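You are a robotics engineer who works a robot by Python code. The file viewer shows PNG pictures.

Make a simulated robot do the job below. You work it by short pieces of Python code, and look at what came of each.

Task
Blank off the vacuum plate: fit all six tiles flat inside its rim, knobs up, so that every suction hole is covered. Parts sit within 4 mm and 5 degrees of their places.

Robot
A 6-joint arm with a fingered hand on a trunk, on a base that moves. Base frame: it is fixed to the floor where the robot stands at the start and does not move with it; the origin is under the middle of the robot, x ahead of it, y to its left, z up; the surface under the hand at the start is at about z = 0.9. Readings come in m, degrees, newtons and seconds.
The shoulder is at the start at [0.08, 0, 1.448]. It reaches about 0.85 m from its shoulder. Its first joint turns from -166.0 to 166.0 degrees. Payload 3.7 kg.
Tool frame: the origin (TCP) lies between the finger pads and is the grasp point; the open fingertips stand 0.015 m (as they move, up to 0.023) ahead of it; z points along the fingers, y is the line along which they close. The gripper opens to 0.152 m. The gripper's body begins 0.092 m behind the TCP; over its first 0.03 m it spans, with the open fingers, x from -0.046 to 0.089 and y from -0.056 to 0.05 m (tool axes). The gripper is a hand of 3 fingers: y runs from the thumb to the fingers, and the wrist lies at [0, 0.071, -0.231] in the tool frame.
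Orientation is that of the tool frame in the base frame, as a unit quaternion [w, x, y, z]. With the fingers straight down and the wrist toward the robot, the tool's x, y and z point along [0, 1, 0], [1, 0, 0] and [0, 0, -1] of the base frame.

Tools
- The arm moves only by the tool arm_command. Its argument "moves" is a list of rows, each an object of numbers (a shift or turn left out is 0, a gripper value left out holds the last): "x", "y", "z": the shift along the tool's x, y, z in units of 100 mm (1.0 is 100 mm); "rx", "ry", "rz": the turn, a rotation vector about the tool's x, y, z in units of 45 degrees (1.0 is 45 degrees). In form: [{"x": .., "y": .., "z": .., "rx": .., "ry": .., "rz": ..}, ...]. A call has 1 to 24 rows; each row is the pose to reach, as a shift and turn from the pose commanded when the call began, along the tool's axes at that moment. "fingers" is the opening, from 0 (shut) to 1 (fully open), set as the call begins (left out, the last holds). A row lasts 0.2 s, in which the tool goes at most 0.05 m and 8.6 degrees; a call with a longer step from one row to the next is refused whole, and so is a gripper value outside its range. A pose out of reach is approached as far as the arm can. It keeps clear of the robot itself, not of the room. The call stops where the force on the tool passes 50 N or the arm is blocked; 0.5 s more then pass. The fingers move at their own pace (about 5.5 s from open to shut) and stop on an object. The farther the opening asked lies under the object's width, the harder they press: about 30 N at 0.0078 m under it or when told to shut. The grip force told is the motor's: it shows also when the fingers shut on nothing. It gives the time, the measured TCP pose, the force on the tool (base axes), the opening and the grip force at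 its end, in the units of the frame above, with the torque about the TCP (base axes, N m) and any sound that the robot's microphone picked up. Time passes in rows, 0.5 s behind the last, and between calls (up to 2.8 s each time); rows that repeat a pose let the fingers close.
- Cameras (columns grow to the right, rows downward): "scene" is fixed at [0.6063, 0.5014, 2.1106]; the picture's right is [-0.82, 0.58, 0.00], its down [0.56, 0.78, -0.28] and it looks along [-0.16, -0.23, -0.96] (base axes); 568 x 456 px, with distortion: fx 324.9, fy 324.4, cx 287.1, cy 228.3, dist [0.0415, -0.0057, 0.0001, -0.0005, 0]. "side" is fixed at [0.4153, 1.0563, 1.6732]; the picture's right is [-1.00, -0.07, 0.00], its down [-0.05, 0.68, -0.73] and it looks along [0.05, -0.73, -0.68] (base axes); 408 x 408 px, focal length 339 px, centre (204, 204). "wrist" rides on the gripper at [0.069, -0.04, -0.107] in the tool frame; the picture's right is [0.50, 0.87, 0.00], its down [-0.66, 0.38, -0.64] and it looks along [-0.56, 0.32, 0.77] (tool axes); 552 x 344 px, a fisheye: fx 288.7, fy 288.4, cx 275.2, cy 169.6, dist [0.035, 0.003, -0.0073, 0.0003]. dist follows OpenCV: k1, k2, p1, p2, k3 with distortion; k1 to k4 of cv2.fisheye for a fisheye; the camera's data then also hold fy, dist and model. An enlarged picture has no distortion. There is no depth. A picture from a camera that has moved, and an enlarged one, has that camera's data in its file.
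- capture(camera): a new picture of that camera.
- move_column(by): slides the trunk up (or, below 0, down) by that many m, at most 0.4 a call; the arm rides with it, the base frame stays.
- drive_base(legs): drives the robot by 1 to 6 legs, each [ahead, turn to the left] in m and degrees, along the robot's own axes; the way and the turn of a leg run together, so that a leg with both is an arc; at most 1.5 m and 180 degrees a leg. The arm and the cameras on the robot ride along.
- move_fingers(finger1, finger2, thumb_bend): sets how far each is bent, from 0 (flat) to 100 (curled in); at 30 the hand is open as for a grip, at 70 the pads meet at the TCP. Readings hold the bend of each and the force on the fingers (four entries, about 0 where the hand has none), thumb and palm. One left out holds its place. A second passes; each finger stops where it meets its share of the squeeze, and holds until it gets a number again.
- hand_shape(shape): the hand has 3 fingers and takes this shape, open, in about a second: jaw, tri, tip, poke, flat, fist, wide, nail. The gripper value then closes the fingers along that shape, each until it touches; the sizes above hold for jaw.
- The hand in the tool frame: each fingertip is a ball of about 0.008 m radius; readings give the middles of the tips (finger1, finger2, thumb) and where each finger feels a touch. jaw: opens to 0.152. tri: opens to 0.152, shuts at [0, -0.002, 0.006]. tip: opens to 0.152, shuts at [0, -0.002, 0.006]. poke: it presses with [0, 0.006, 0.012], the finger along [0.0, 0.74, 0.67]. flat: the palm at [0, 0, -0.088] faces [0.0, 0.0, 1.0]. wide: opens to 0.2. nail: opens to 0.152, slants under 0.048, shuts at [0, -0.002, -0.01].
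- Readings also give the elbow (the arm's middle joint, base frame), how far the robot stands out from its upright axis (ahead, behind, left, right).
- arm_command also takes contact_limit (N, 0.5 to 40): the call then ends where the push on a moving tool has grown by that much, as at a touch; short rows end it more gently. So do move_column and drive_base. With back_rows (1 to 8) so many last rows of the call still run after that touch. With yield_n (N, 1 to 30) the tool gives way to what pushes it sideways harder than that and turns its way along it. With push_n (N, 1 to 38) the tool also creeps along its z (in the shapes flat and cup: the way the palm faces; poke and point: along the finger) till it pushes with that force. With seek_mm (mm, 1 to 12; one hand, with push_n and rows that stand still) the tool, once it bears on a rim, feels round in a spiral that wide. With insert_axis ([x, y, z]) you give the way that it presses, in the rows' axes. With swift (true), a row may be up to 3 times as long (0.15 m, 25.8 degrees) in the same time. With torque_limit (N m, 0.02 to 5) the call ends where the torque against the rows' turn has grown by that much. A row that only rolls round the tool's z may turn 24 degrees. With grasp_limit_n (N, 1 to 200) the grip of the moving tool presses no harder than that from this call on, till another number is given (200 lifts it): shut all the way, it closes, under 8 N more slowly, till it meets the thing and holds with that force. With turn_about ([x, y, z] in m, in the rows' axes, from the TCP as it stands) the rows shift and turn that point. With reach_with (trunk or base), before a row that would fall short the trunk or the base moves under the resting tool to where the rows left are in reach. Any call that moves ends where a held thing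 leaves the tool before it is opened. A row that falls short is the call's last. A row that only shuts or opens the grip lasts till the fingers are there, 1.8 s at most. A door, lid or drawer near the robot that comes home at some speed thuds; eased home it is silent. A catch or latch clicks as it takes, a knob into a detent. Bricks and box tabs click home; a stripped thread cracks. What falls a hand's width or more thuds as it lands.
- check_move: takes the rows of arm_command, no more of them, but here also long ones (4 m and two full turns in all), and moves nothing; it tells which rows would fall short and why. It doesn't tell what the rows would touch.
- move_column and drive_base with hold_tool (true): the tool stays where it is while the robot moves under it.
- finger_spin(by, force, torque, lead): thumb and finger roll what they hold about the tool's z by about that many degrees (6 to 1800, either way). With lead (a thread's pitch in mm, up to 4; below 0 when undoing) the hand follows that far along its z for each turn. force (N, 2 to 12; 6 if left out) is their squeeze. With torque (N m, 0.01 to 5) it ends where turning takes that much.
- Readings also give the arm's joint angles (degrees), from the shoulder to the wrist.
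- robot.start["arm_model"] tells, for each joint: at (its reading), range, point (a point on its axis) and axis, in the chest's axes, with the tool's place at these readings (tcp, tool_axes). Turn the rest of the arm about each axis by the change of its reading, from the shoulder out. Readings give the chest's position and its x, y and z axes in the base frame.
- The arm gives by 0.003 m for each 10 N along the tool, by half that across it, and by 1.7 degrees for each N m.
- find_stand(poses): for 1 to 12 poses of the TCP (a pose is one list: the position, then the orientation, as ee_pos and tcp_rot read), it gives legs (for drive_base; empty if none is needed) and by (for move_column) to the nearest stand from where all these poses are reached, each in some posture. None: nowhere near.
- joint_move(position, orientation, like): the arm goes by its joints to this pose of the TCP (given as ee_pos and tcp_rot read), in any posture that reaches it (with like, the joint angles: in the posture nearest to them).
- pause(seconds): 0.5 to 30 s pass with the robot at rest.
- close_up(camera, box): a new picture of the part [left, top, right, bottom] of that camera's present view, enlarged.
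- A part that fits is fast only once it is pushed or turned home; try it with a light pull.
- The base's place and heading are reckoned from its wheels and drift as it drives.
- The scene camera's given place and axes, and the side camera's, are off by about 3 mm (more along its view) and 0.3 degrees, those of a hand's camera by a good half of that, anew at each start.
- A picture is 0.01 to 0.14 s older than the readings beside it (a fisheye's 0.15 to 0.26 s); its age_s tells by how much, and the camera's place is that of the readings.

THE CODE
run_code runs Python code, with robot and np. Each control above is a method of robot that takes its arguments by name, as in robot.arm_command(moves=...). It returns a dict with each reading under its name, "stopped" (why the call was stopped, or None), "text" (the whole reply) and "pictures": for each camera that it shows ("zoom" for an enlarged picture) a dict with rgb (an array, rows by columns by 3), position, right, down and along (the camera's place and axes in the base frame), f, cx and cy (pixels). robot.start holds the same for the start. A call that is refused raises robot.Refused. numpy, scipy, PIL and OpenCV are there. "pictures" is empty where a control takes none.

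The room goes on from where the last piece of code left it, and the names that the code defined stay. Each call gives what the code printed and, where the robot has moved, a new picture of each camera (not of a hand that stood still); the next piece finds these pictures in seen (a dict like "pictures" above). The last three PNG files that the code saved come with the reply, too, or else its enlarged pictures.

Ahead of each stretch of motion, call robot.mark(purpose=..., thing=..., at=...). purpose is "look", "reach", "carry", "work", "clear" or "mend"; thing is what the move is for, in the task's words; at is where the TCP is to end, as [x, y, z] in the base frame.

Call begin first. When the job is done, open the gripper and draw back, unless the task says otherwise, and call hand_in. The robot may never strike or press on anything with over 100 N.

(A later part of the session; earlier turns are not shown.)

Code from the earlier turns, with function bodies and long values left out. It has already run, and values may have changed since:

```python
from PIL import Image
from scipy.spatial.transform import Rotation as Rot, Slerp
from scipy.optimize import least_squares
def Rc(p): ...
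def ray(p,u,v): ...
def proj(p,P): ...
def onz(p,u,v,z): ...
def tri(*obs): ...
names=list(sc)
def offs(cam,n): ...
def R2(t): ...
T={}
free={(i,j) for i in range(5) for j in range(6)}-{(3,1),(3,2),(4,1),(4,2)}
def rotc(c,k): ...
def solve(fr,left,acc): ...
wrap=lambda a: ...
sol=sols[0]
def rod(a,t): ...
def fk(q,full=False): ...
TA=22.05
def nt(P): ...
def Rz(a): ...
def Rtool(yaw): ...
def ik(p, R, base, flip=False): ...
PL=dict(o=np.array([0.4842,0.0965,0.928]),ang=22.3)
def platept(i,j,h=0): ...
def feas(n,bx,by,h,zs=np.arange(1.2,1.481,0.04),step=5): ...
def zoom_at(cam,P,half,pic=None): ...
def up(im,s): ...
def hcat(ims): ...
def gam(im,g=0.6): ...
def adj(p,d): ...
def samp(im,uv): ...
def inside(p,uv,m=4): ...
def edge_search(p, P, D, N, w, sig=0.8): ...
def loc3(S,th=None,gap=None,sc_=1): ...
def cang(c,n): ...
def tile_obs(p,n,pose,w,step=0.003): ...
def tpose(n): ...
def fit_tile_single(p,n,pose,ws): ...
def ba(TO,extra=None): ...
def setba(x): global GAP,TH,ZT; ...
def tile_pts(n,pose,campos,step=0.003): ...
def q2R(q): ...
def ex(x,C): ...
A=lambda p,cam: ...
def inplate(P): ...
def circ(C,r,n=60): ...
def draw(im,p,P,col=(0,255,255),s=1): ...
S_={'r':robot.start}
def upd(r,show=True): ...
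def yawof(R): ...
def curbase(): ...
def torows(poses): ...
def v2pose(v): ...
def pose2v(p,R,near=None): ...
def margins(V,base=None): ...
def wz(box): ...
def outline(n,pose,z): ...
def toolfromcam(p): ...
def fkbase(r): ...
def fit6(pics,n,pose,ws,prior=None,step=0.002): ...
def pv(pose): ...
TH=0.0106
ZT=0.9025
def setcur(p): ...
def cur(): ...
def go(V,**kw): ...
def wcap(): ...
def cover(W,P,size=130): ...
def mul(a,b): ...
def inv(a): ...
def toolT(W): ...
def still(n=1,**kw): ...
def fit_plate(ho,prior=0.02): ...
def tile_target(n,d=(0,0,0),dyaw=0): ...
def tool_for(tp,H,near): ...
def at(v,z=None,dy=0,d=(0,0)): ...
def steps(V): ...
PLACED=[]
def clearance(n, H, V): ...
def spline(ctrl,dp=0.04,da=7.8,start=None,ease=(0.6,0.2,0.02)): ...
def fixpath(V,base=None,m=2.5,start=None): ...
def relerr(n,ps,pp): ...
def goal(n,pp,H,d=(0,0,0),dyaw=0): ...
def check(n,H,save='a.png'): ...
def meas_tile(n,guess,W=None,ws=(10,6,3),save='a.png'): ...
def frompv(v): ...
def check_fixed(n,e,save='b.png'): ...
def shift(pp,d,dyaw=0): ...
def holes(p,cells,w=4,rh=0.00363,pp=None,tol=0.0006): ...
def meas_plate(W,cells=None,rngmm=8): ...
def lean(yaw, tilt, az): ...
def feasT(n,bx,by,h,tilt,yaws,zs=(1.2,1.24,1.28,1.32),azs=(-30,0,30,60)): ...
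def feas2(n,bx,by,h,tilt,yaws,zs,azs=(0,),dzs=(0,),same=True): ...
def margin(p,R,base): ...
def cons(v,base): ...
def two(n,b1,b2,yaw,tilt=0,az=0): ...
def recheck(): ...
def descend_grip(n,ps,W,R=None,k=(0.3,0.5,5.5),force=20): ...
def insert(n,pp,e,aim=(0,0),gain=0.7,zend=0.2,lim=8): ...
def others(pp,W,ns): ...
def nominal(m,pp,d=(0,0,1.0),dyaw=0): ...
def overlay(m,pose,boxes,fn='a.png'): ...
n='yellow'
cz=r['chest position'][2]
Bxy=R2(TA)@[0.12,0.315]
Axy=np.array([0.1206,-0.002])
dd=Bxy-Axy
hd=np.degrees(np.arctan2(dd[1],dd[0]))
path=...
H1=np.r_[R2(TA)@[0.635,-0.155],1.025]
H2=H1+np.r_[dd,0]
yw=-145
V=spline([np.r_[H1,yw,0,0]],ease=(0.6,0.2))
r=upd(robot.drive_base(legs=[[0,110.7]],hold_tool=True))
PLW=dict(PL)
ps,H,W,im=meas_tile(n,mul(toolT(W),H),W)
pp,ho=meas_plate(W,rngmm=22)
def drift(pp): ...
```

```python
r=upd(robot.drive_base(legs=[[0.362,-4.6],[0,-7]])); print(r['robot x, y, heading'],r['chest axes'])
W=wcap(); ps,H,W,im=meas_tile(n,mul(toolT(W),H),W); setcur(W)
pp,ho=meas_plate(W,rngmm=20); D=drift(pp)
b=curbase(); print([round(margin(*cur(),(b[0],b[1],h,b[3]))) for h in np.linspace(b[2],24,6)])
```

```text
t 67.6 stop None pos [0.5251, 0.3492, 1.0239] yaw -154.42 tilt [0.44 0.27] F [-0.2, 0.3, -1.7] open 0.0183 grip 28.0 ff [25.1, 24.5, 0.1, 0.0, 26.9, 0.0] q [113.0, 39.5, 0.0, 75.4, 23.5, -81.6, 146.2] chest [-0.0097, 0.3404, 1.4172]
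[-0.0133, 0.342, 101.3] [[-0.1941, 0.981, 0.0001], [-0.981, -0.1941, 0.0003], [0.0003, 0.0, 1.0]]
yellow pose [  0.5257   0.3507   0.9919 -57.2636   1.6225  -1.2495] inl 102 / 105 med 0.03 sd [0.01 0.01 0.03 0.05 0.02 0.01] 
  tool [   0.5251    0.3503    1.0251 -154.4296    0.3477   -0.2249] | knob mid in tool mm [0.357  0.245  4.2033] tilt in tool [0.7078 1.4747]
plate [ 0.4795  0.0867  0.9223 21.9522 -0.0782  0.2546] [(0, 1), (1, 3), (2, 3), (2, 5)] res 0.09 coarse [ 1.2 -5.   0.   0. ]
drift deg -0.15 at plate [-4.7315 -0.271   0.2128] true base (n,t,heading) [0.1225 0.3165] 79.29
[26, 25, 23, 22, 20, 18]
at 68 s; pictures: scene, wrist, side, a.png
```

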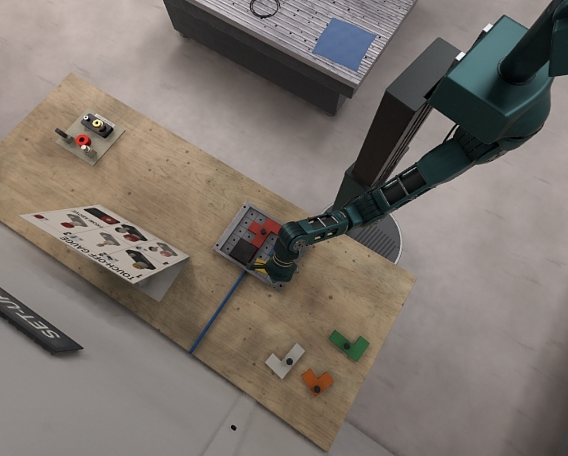

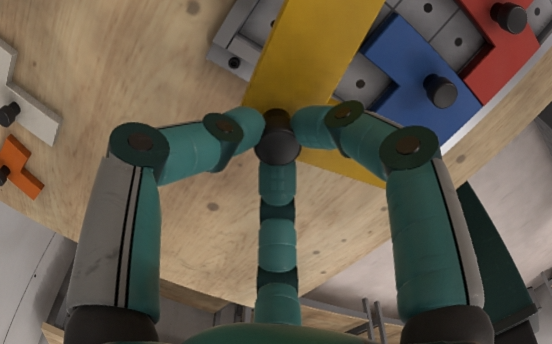

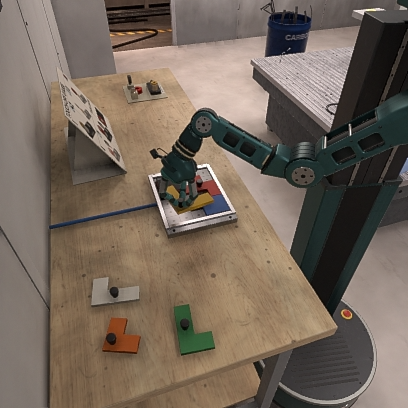

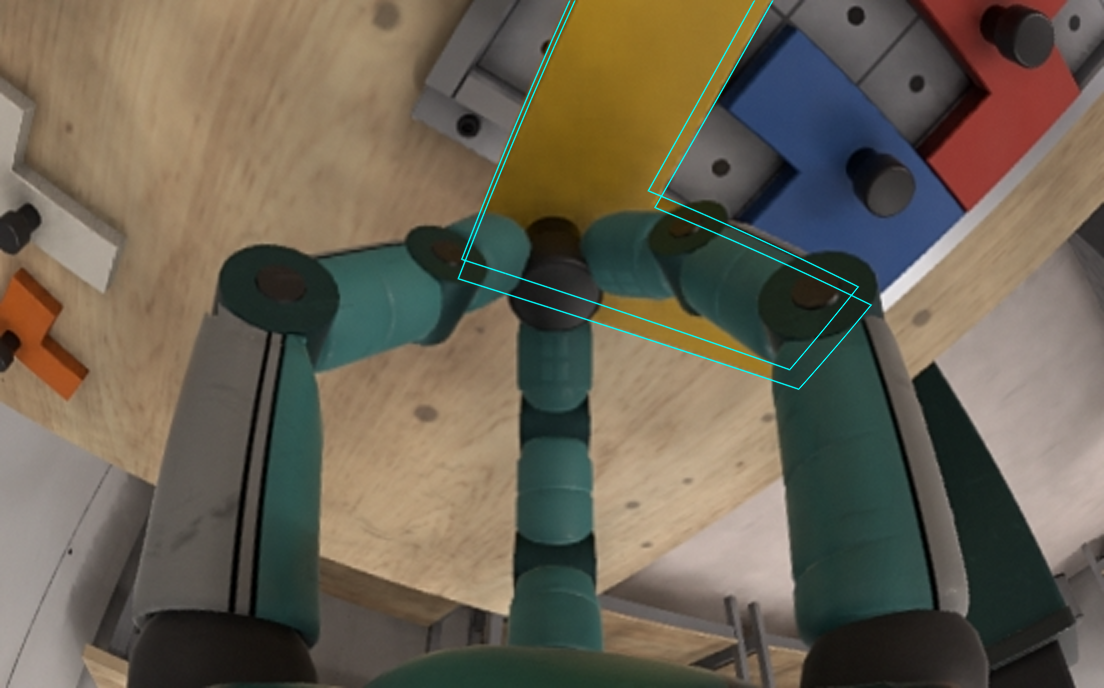

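```python
TW={m:(T[m]['xy'].copy(),T[m]['ang']) for m in names}
def setdrift(D):
    a=pv(D)[3]; PL['o']=D[0]@PLW['o']+D[1]; PL['o'][2]=PLW['o'][2]; PL['ang']=PLW['ang']+a; S_['D']=D
    for m in names: T[m]['xy']=(D[0]@np.r_[TW[m][0],0]+D[1])[:2]; T[m]['ang']=TW[m][1]+a
setdrift(D)
c=pose2v(*cur()); g=tool_for(tile_target(n,(0,1.5,31)),H,c[3])
V=spline([at(g,1.022),at(g,1.005),g],dp=0.025,da=6); print(V,margins(V),clearance(n,H,V),[ik(*v2pose(v),curbase())[0][0] for v in V])
assert clearance(n,H,V).min()>4
r=go(V)
ps,H,pp,e,W=check(n,H)
```

```text
[[   0.5317    0.3464    1.0242 -156.9891    0.0134    0.1241]
 [   0.5448    0.3386    1.0211 -162.1082   -0.6552    0.822 ]
 [   0.5528    0.3339    1.0107 -165.2144   -1.0609    1.2454]
 [   0.5528    0.3339    0.9971 -165.2144   -1.0609    1.2454]
 [   0.5528    0.3339    0.989  -165.2144   -1.0609    1.2454]
 [   0.5528    0.3339    0.9863 -165.2144   -1.0609    1.2454]
 [   0.5528    0.3339    0.986  -165.2144   -1.0609    1.2454]] [24, 20, 18, 19, 19, 19, 19] [25.  22.5 12.7  6.   5.5  5.5  5.5] [np.float64(112.6688653244708), np.float64(112.27480324484475), np.float64(112.03002321011928), np.float64(112.03002321011928), np.float64(112.03002321011928), np.float64(112.03002321011928), np.float64(112.03002321011928)]
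t 69.5 stop None pos [0.5522, 0.3324, 0.987] yaw -165.30 tilt [-0.98 -1.27] F [0.4, 0.5, -0.6] open 0.0183 grip 27.5 ff [25.0, 24.5, 0.1, 0.1, 26.8, 0.1] q [112.1, 43.7, 0.0, 59.0, 16.3, -67.4, 152.6] chest [-0.0097, 0.3405, 1.4172]
target [   0.5528    0.3339    0.986  -165.2144   -1.0609    1.2454]
yellow pose [  0.5521   0.3326   0.9524 -68.1303  -0.084   -0.0876] inl 96 / 103 med 0.04 sd [0.01 0.01 0.03 0.05 0.03 0.01] 
  tool [   0.5523    0.3332    0.9856 -165.3041   -1.1663    1.1068] | knob mid in tool mm [0.3992 0.2112 4.2244] tilt in tool [0.7437 1.4297]
plate [ 0.4791  0.0852  0.9224 22.0071 -0.2795  0.1222] [(1, 3), (2, 3), (3, 4)] res 0.03 coarse [ 0.9  0.  -2.   0. ]
yellow vs place: mm [ 0.3271  1.8933 31.3123] yaw -0.14 tilt [ 0.1026 -0.2677]
at 69 s; pictures: scene, wrist, side, a.png
```

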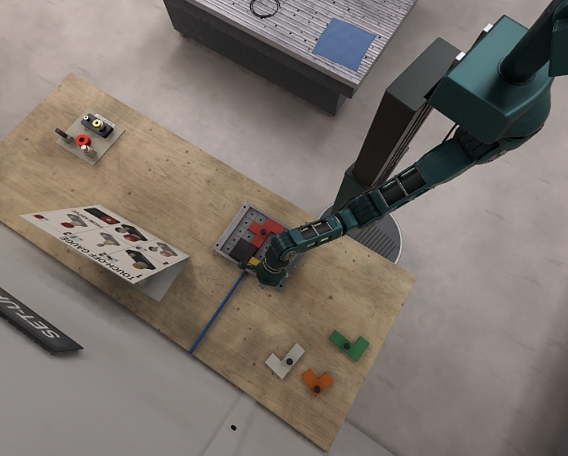

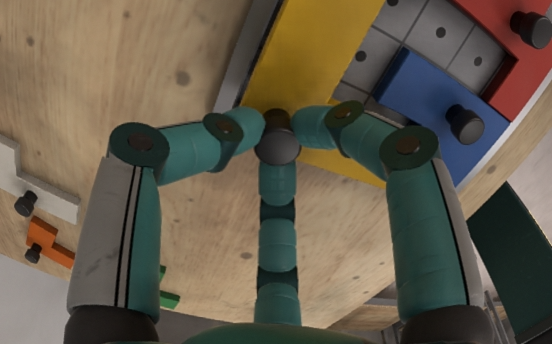

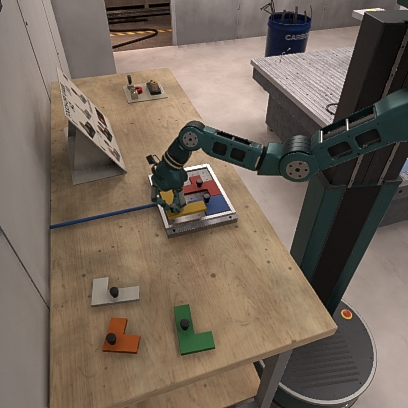

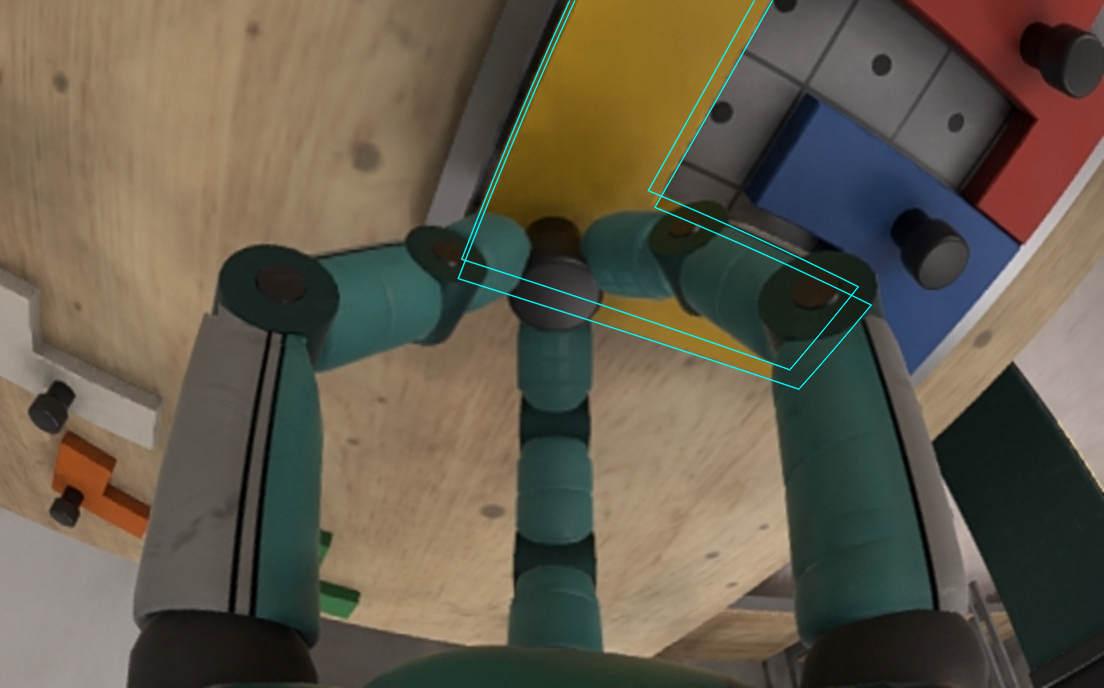

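```python
OFF={'red':np.array([-0.6,0.45,-0.07]),'blue':np.array([-0.1,0.49,-0.1])}
def meas_plate2(W,pp0=None,ws=(14,8,4,2.5,1.5),sig=0.15):
    Wa=A(W,'wrist'); cells=sorted(free-{c for m in PLACED for c in sol[m][2]}); pp=pp0 or (Rz(PL['ang']),PL['o'].copy())
    hp={}
    for c in cells:
        X=pp[0]@np.r_[np.array(c)*.04,0]+pp[1]
        if (X-Wa['position'])@Wa['along']<0.03: continue
        uv=proj(Wa,X)[0]
        if inside(W,uv,4): hp[c]=A(wz([max(uv[0]-50,0),max(uv[1]-50,0),min(uv[0]+50,552),min(uv[1]+50,344)]),'wrist')
    pics=cover(W,np.concatenate([outline(m,nominal(m,pp),TH) for m in PLACED]),size=125)
    off={m:OFF[m].copy() for m in PLACED}; cm=np.array([0.08,0.1,0])
    tp=lambda m,pp,o: nominal(m,pp,(o[0],o[1],1.05),o[2])
    for it,w in enumerate((0,)+tuple(ws)):
        ho=[(p,holes(p,[c],w=24 if it==0 else max(4,w),pp=pp,tol=0.0002)) for c,p in hp.items()]; ho=[h for h in ho if h[1]]
        ob=[]
        if w:
            for m in PLACED:
                for p in pics:
                    if not inside(p,proj(p,outline(m,tp(m,pp,off[m]),TH))).any(): continue
                    o=tile_obs(p,m,tp(m,pp,off[m]),w,0.003)
                    if len(o[0]): ob.append((m,p)+o)
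        if not ho and not ob: continue
        def mk(x):
            Rr=Rot.from_rotvec(np.radians(x[3:6])).as_matrix()@pp[0]; return Rr,pp[1]+pp[0]@cm-Rr@cm+x[:3]/1e3
        def res(x):
            P=mk(x); o={m:x[6+3*i:9+3*i] for i,m in enumerate(PLACED)}; tps={m:tp(m,P,o[m]) for m in PLACED}
            r=[np.sum((proj(p,loc3(S)@tps[m][0].T+tps[m][1])-f)*nn,1) for m,p,S,f,nn in ob]
            r+=[np.tile(proj(p,P[0]@np.r_[np.array(h[0][0])*.04,0]+P[1])[0]-h[0][1],8) for p,h in ho]
            r+=[np.tile((o[m]-OFF[m])/sig*0.3,4 if w<3 else 40) for m in PLACED]+[x[:6]*(0.02 if w else np.array([.1,.1,.3,3,3,3]))]
            return np.concatenate(r)
        r=least_squares(res,np.r_[np.zeros(6),np.concatenate([off[m] for m in PLACED])],loss='soft_l1' if w>3 or w==0 else 'cauchy',f_scale=0.5)
        pp=mk(r.x); off={m:r.x[6+3*i:9+3*i] for i,m in enumerate(PLACED)}
    k=sum(len(o[2]) for o in ob)
    print('plate2',pv(pp),[h[1][0][0] for h in ho],'edges',np.sum(abs(r.fun[:k])<0.5),'/',k,'holeres',np.round(abs(r.fun[k:k+16*len(ho)]).max(),2) if ho else None,{m:np.round(o,2) for m,o in off.items()})
    S_['off']=off
    return pp
pp2=meas_plate2(W); e=relerr(n,ps,pp2)
pp2=meas_plate2(W,pp,ws=(4,2.5,1.5)); e=relerr(n,ps,pp2)
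check_fixed(n,e,'a.png')
```

```text
plate2 [ 0.4791  0.0852  0.9225 22.0005 -0.2386  0.3159] [(1, 3), (2, 3), (3, 4)] edges 195 / 210 holeres 0.17 {'red': array([-0.42,  0.41, -0.02]), 'blue': array([ 0.13,  0.95, -0.05])}
yellow vs place: mm [ 0.1618  1.9717 31.3395] yaw -0.13 tilt [-0.0078 -0.432 ]
plate2 [ 0.4791  0.0852  0.9224 21.9979 -0.2365  0.2885] [(1, 3), (2, 3), (3, 4)] edges 193 / 209 holeres 0.21 {'red': array([-0.48,  0.4 , -0.02]), 'blue': array([ 0.08,  0.96, -0.04])}
yellow vs place: mm [ 0.171   1.9715 31.3042] yaw -0.13 tilt [ 0.0005 -0.4058]
fixed cams: 200 0.07643863774076615
yellow vs place: mm [-0.1251  1.4244 31.4842] yaw -0.16 tilt [ 0.3275 -0.3039]
at 69 s; pictures: a.png
```

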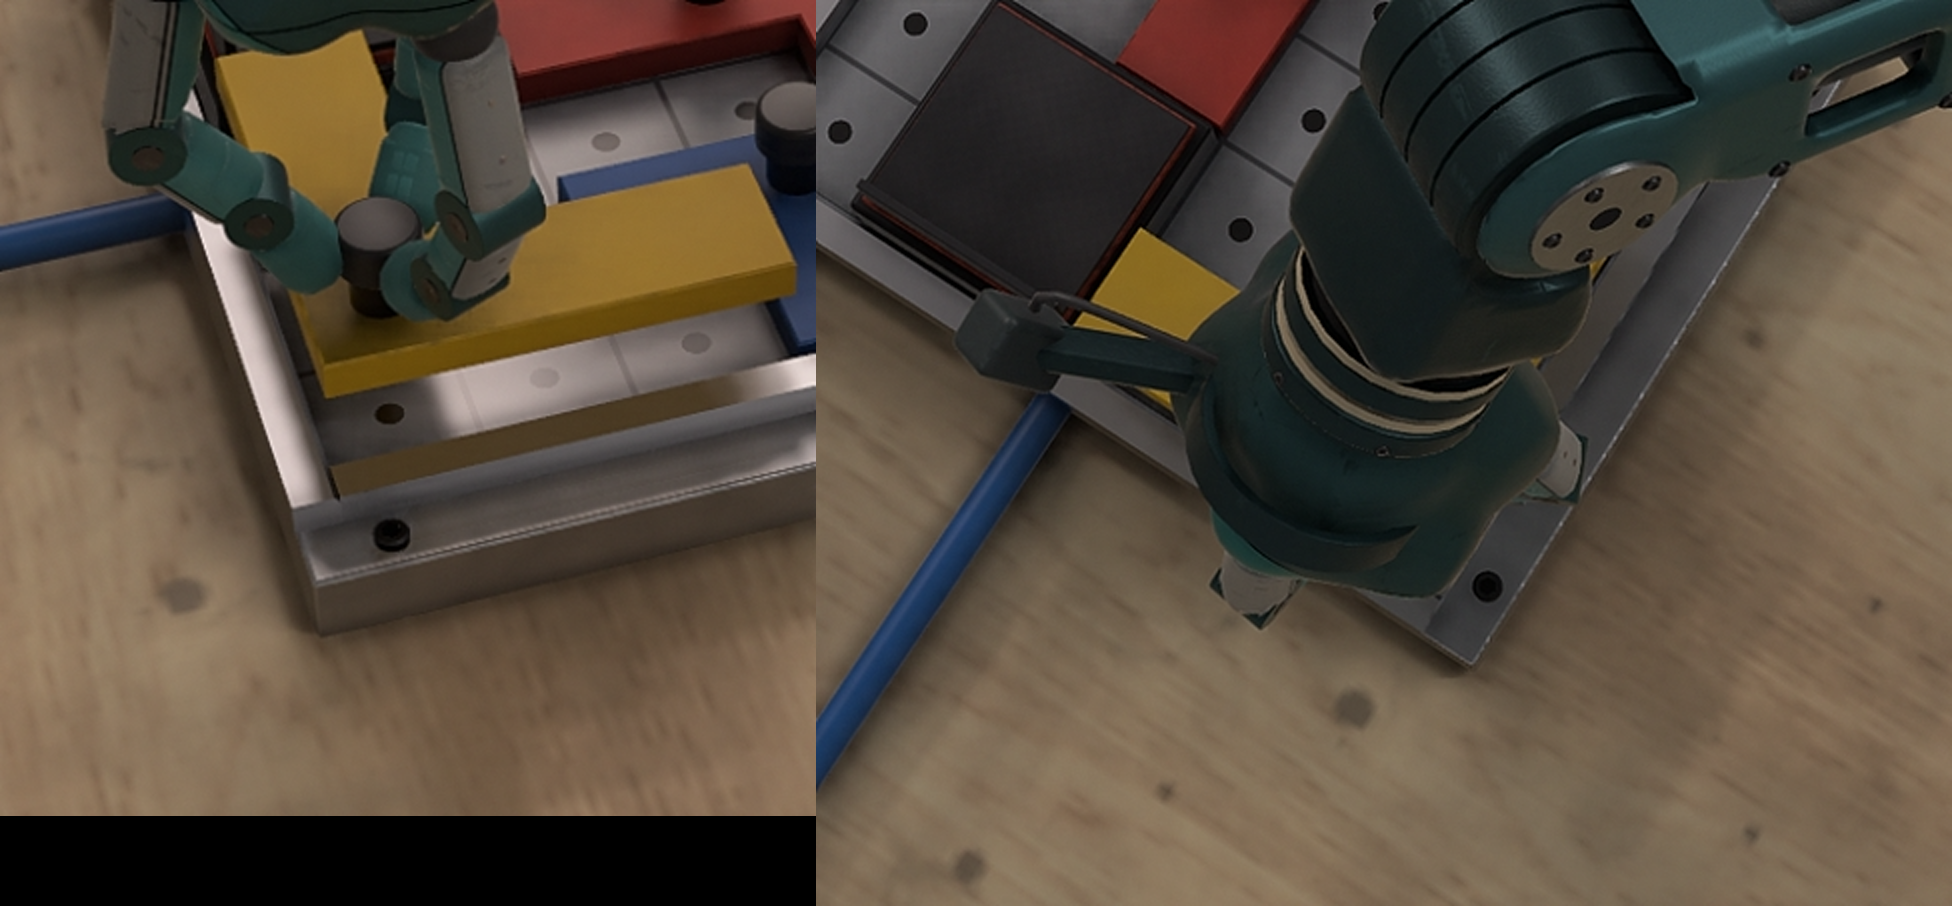

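```python
def check(n,H,save='a.png',pp0=None):
    W=wcap(); ps,H,W,im=meas_tile(n,mul(toolT(W),H),W,save=save); pp=meas_plate2(W,pp0); e=relerr(n,ps,pp); setcur(W); return ps,H,pp,e,W
pp=pp2; PL['o'][:2]=pp[1][:2]
V=spline([shift(pp,(0.1,-0.9,-4),0.1),shift(pp,(0.1,-1.1,-8),0.1),shift(pp,(0.1,-1.1,-16.5),0.1)],dp=0.01)
r=go(V,contact_limit=5)
ps,H,pp,e,W=check(n,H); check_fixed(n,e,'a.png')
```

```text
t 71.2 stop None pos [0.5522, 0.3309, 0.9688] yaw -165.30 tilt [-0.98 -1.27] F [0.7, 0.6, -0.7] open 0.0183 grip 27.5 ff [25.1, 24.6, 0.1, 0.0, 26.9, 0.1] q [112.3, 43.4, 0.0, 55.9, 16.9, -64.3, 151.3] chest [-0.0096, 0.3404, 1.4172]
target [   0.5528    0.3322    0.9691 -165.2041   -1.1663    1.1068]
yellow pose [  0.5514   0.3306   0.9359 -68.1562   0.0737  -0.0768] inl 90 / 96 med 0.04 sd [0.01 0.02 0.03 0.05 0.03 0.02] 
  tool [   0.5515    0.3312    0.9691 -165.318    -1.1197    1.1238] | knob mid in tool mm [0.4748 0.2183 4.2027] tilt in tool [0.85   1.4637]
plate2 [ 0.4788  0.0858  0.9221 22.0004 -0.2218  0.29  ] [(1, 3), (2, 3), (3, 3), (3, 4)] edges 178 / 185 holeres 0.19 {'red': array([-0.52,  0.43, -0.04]), 'blue': array([ 0.03,  1.18, -0.08])}
yellow vs place: mm [-1.0711 -0.169  15.1274] yaw -0.16 tilt [ 0.1366 -0.4507]
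fixed cams: 156 0.12774385241882166
yellow vs place: mm [-0.9696 -0.0397 15.0792] yaw -0.24 tilt [ 0.257  -0.2859]
at 71 s; pictures: scene, wrist, side, a.png
```

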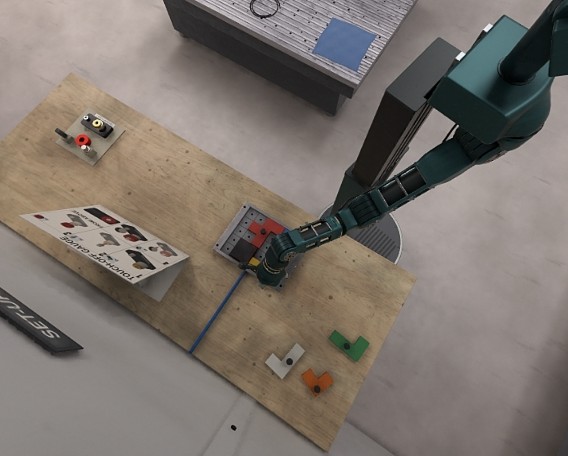

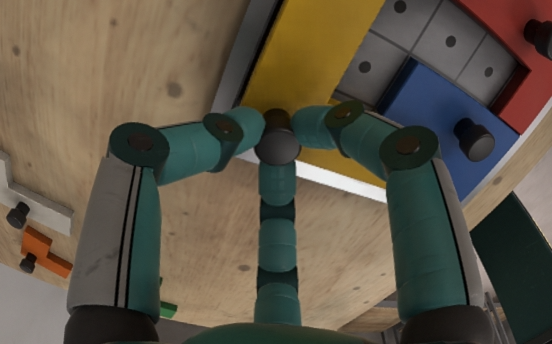

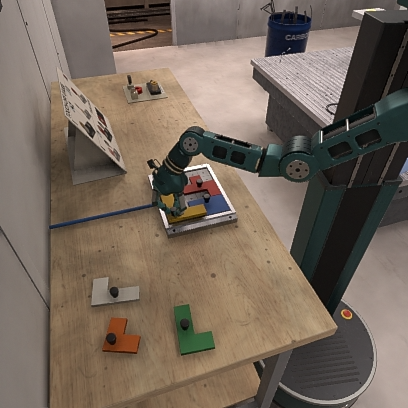

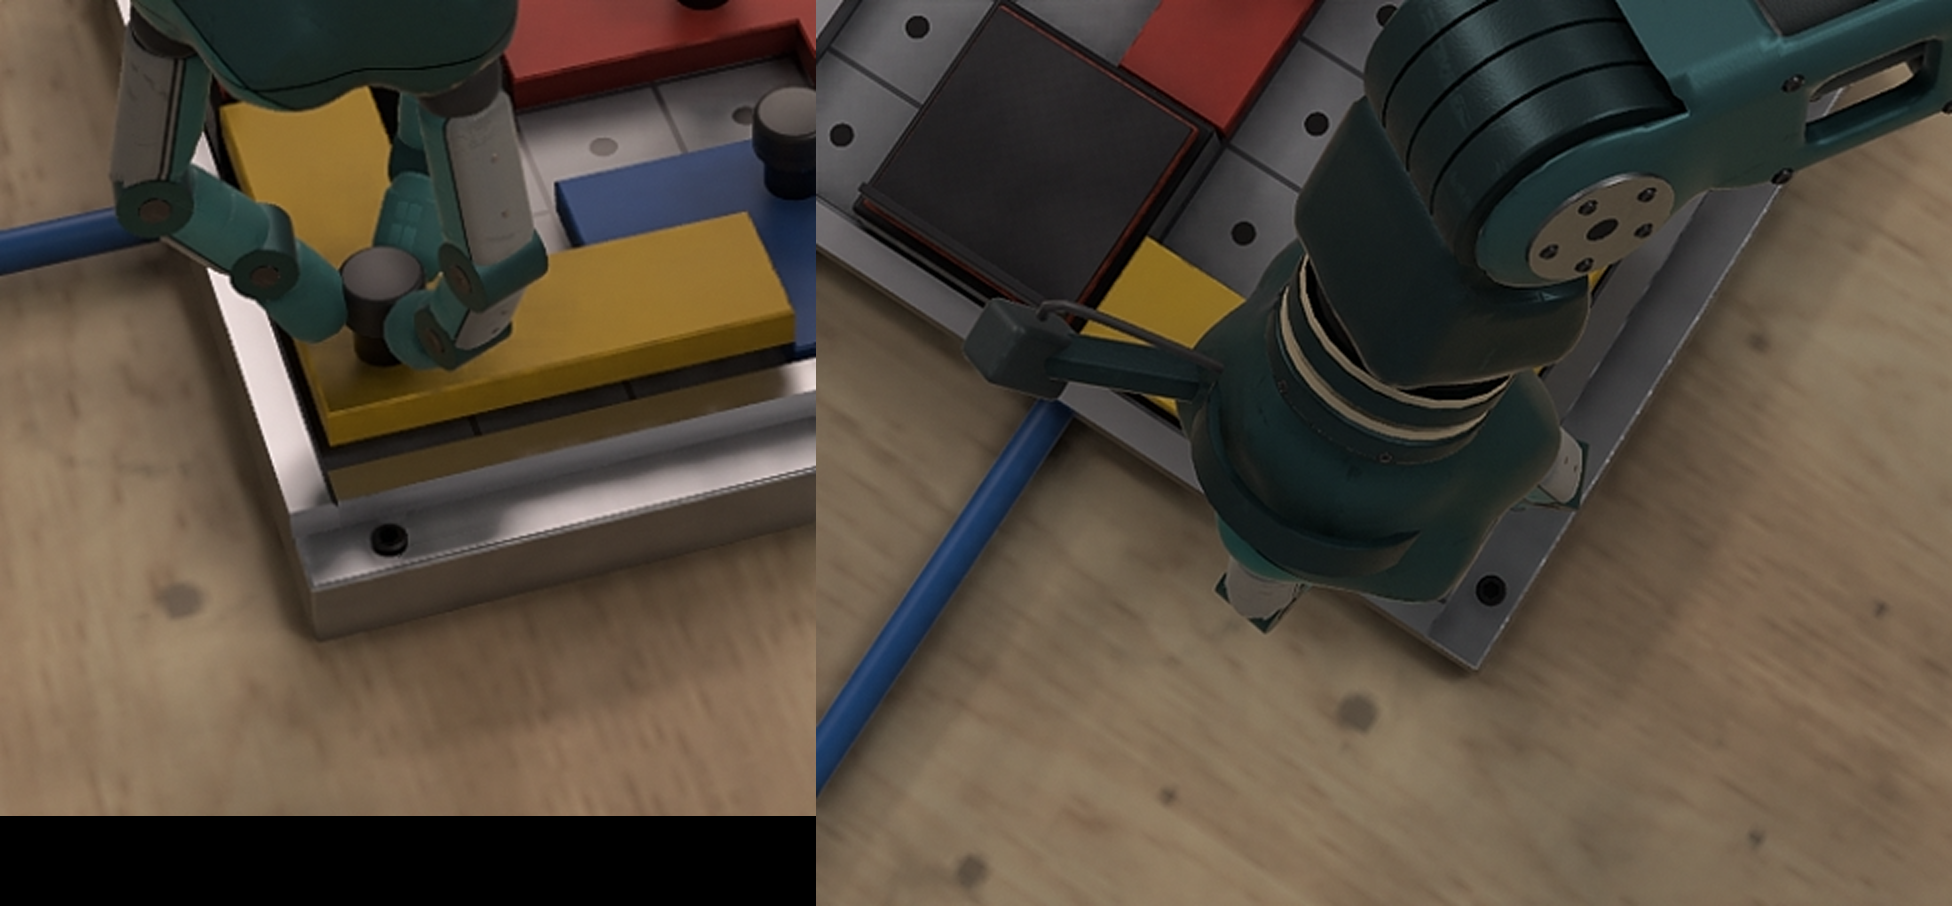

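```python
overlay('blue',nominal('blue',pp,(-0.1,0.49,1.05),-0.1),[[365,45,445,125],[440,75,530,165]])
overlay('yellow',ps,[[225,0,325,110],[310,0,410,110],[295,130,395,215]],'b.png')
```

```text
at 71 s; pictures: a.png, b.png
```

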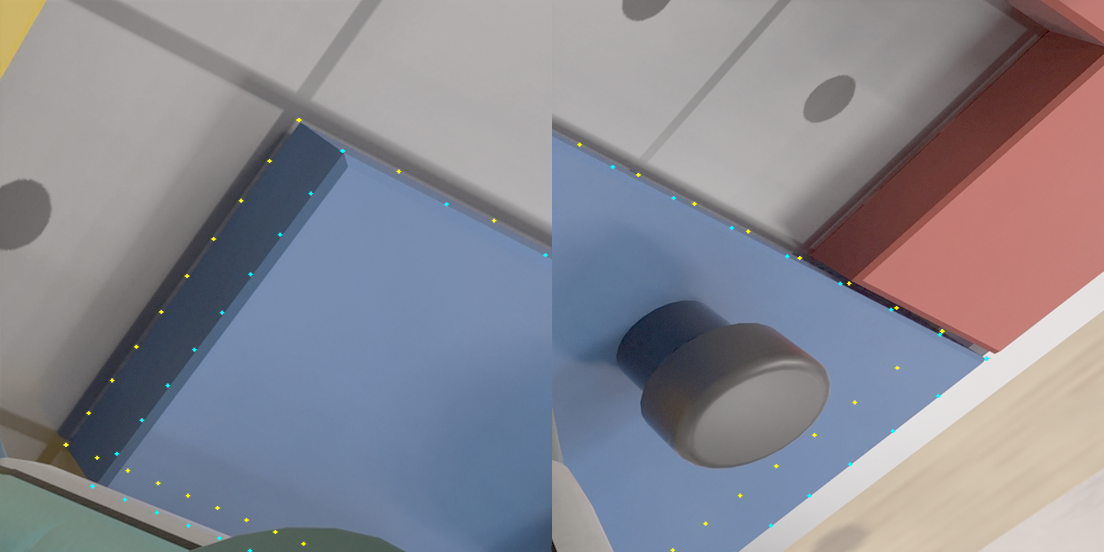

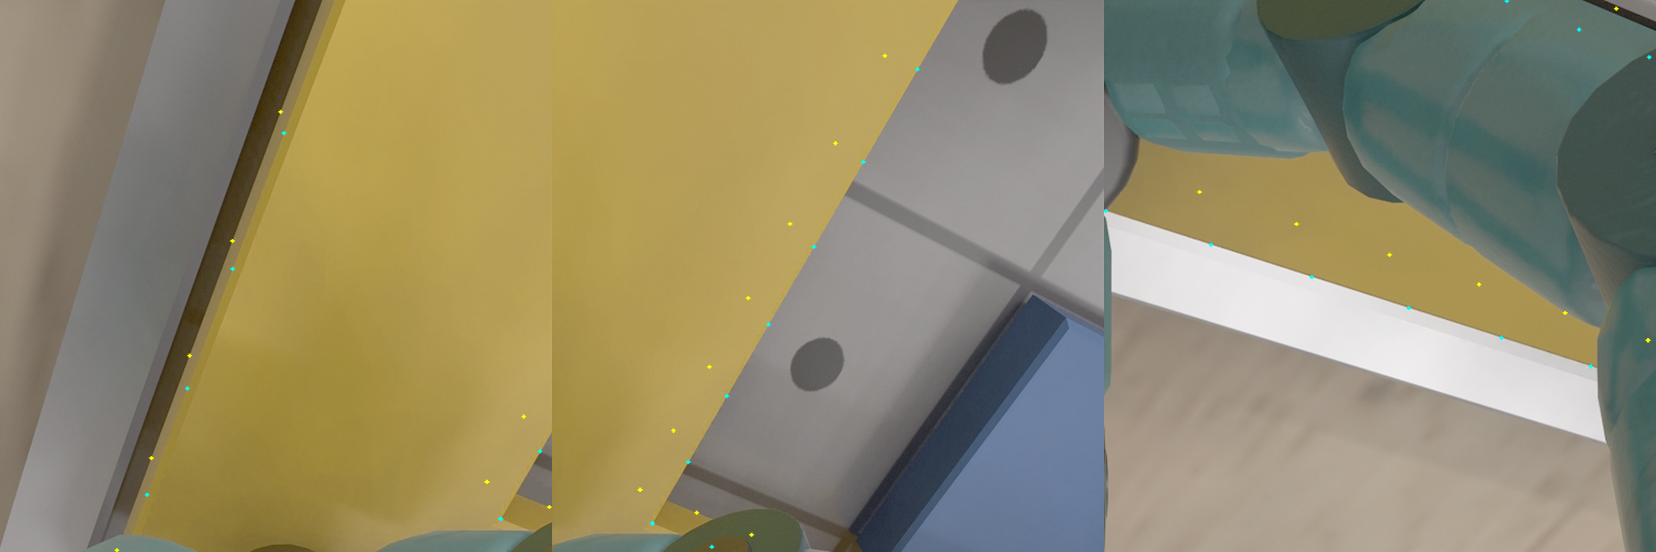

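```python
insert(n,pp,e,aim=(0.3,0.3),gain=0.75)
ps,H,pp,e,W=check(n,H)
```

```text
t 73.3 stop None pos [0.5533, 0.3317, 0.9549] yaw -164.89 tilt [-0.93 -1.02] F [-0.9, -0.7, 2.2] open 0.0183 grip 28.5 ff [25.8, 25.1, 0.0, 0.0, 27.3, 0.0] q [112.2, 43.9, 0.0, 51.8, 17.7, -61.0, 149.8] chest [-0.0118, 0.3411, 1.4168]
target [   0.5524    0.3319    0.9542 -165.2006   -1.1197    1.1238]
yellow pose [  0.554    0.3312   0.9247 -68.0332   0.1456   0.2395] inl 101 / 104 med 0.05 sd [0.01 0.02 0.03 0.05 0.03 0.01] 
  tool [   0.5526    0.3331    0.9549 -164.8667   -1.141     1.0796] | knob mid in tool mm [ 2.3293 -1.0158  1.1697] tilt in tool [1.0226 1.1467]
plate2 [ 0.4785  0.0864  0.9217 22.0063 -0.2302  0.2342] [(1, 3), (2, 3), (3, 3), (3, 4)] edges 141 / 154 holeres 0.15 {'red': array([-0.65,  0.4 , -0.04]), 'blue': array([-0.1 ,  1.19, -0.05])}
yellow vs place: mm [ 1.6891 -1.3805  4.3252] yaw -0.04 tilt [ 0.3504 -0.136 ]
at 73 s; pictures: scene, wrist, side, a.png
```

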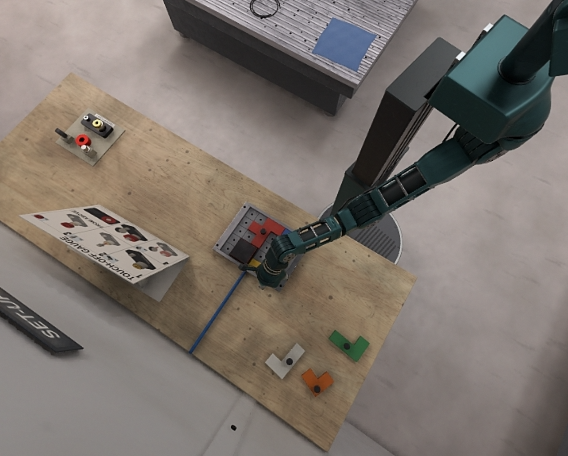

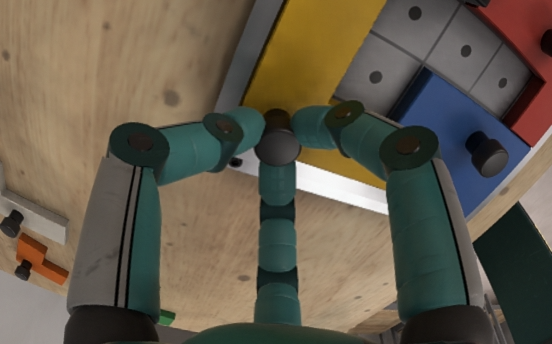

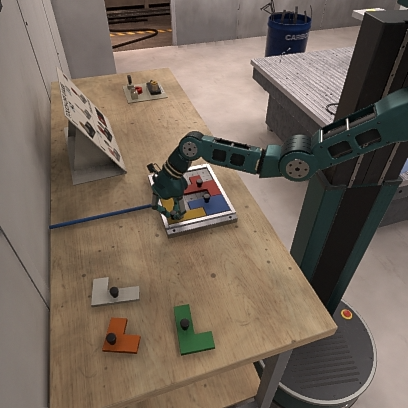

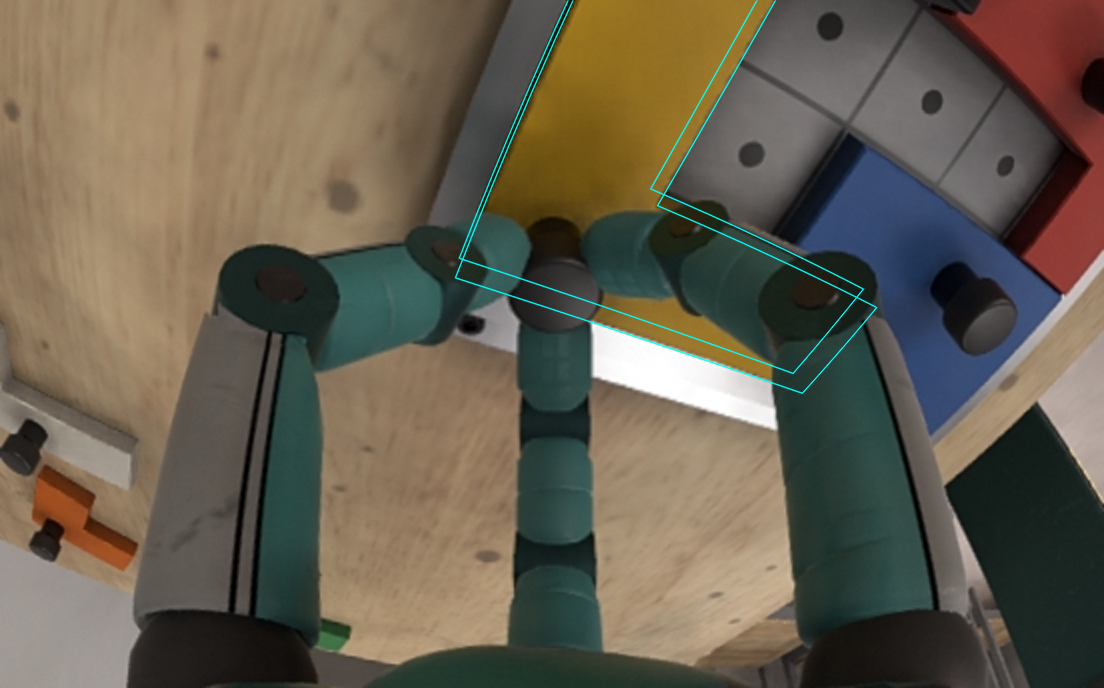

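```python
robot.mark(purpose='clear',thing='yellow tile',at=[float(a) for a in cur()[0]])
still(1,fingers=0.24)
W=wcap(); pp=meas_plate2(W); setcur(W)
overlay('yellow',nominal('yellow',pp,(0,0,1.05)),[[225,0,325,110],[310,0,410,110],[295,130,395,215]],'b.png')
Image.fromarray(up(zoom_at('side',platept(3,4),40)['rgb'],2)).save('a.png')
```

```text
t 74.4 stop None pos [0.5524, 0.3334, 0.9541] yaw -164.89 tilt [-1.09 -1.04] F [0.6, -0.4, -0.2] open 0.0368 grip 0.1 ff [0.0, 0.0, 0.0, 0.0, 0.1, 0.0] q [112.2, 43.9, 0.0, 51.7, 17.7, -60.9, 149.7] chest [-0.0113, 0.3411, 1.4168]
plate2 [ 0.478   0.0862  0.9223 21.9056 -0.1548  0.3236] [(1, 3), (2, 3), (3, 3), (3, 4)] edges 134 / 146 holeres 0.11 {'red': array([-0.61,  0.41, -0.03]), 'blue': array([-0.1 ,  1.18, -0.07])}
at 74 s; pictures: scene, wrist, side, b.png, a.png
```

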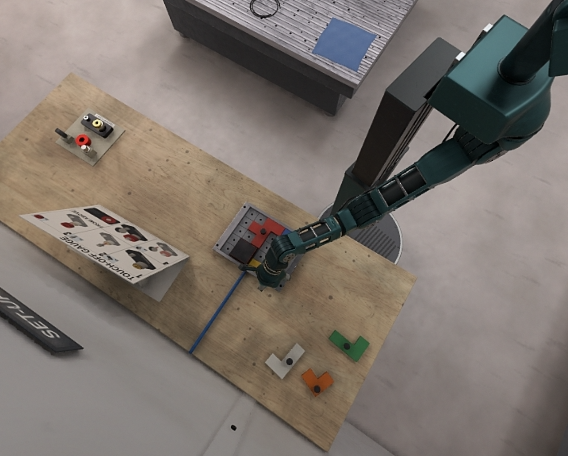

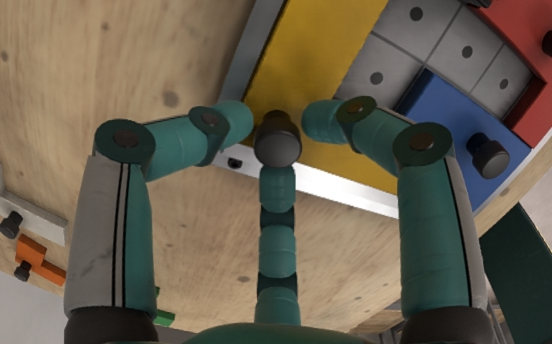

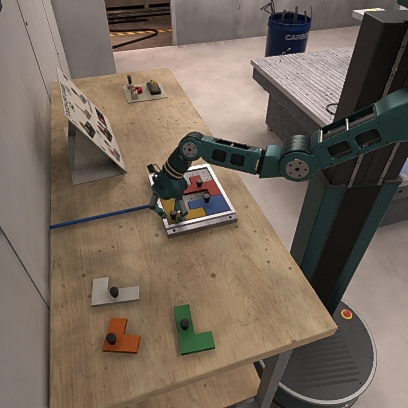

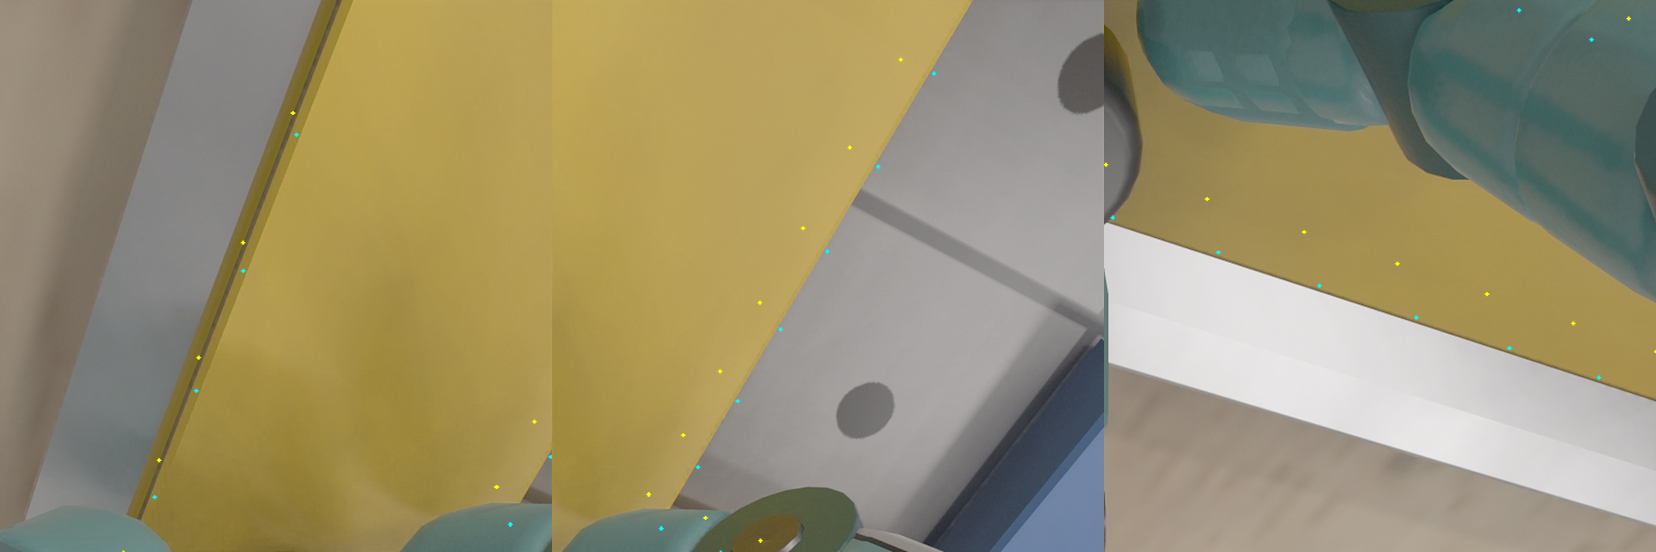

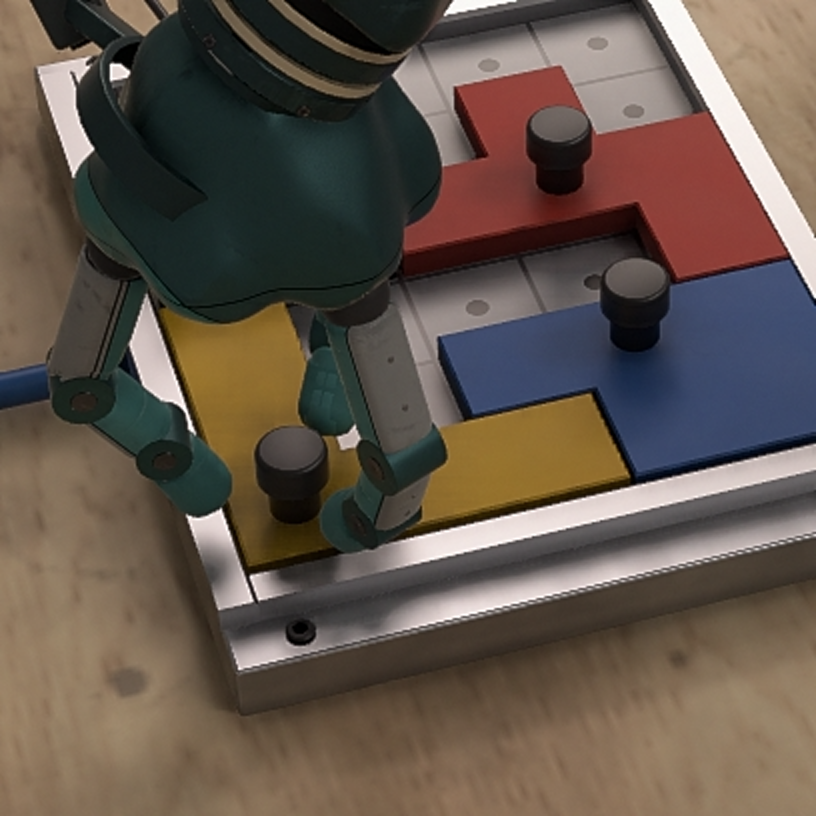

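```python
PLACED.append('yellow'); OFF['yellow']=np.array([0.4,0.4,0.0])
D=drift(pp); setdrift(D)
def recheck():
    for m in names:
        if m in PLACED: continue
        t0=(Rz(TW[m][1]),np.r_[TW[m][0],ZT]); p=A(zoom_at('scene',t0[1],35),'scene')
        try:
            ps,ob,s=fit_tile_single(p,m,t0,(5,2)); print(m,np.round((ps[1]-t0[1])*1000,1),len(ob[0]),round(s,2))
        except Exception as ex_: print(m,'not seen')
recheck()
n='green'; c=pose2v(*cur()); mid=np.r_[0.6*c[:2]+0.4*T[n]['xy'],0.995,-115,0,0]; b=curbase()
V=spline([at(c,0.98),at(c,0.995),mid],ease=(0.6,0.2)); ms=[round(margin(*v2pose(mid),(b[0],b[1],h,b[3]))) for h in np.linspace(b[2],24,6)]; print(margins(V),ms,steps(V))
assert min(margins(V))>2 and min(ms)>3
robot.mark(purpose='reach',thing='green tile',at=[float(T[n]['xy'][0]),float(T[n]['xy'][1]),0.937])
r=go(V); assert not r['stopped']
r=upd(robot.drive_base(legs=[[0,-75]],hold_tool=True)); print(r['robot x, y, heading'])
W=wcap(); setcur(W); Image.fromarray(up(W['rgb'],2)).save('a.png')
```

```text
drift deg -0.19 at plate [-6.0453 -0.7784 -0.0495] true base (n,t,heading) [0.1224 0.3174] 79.33
green [0.4 0.5 0. ] 93 0.35
white [-0.1  0.1  0. ] 114 0.49
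orange [0.2 0.2 0. ] 94 0.56
[21, 20, 26, 31, 36, 35, 32, 30, 28, 28] [28, 24, 22, 20, 19, 19] (np.float64(0.02292438140931964), np.float64(7.279928031543062))
t 76.7 stop None pos [0.5265, 0.4657, 0.9974] yaw -115.18 tilt [ 0.31 -0.19] F [-0.9, 0.0, -0.4] open 0.0363 grip 0.1 ff [0.0, 0.0, 0.0, 0.0, 0.0, 0.1] q [102.9, 43.2, 0.0, 62.0, 35.9, -87.3, 117.3] chest [-0.0103, 0.3403, 1.4159]
target [   0.5241    0.4677    0.995  -115.        0.        0.    ]
t 87.8 stop None pos [0.5262, 0.4614, 0.9947] yaw -115.77 tilt [-0.27 -0.17] F [0.3, 0.1, 0.7] open 0.0363 grip 0.0 ff [0.0, 0.0, 0.0, 0.1, 0.0, 0.0] q [22.7, 27.7, 0.0, 91.1, 34.4, -95.8, 129.6] chest [-0.0105, 0.34, 1.4159]
[-0.0134, 0.3392, 25.9]
at 88 s; pictures: scene, wrist, side, a.png
```

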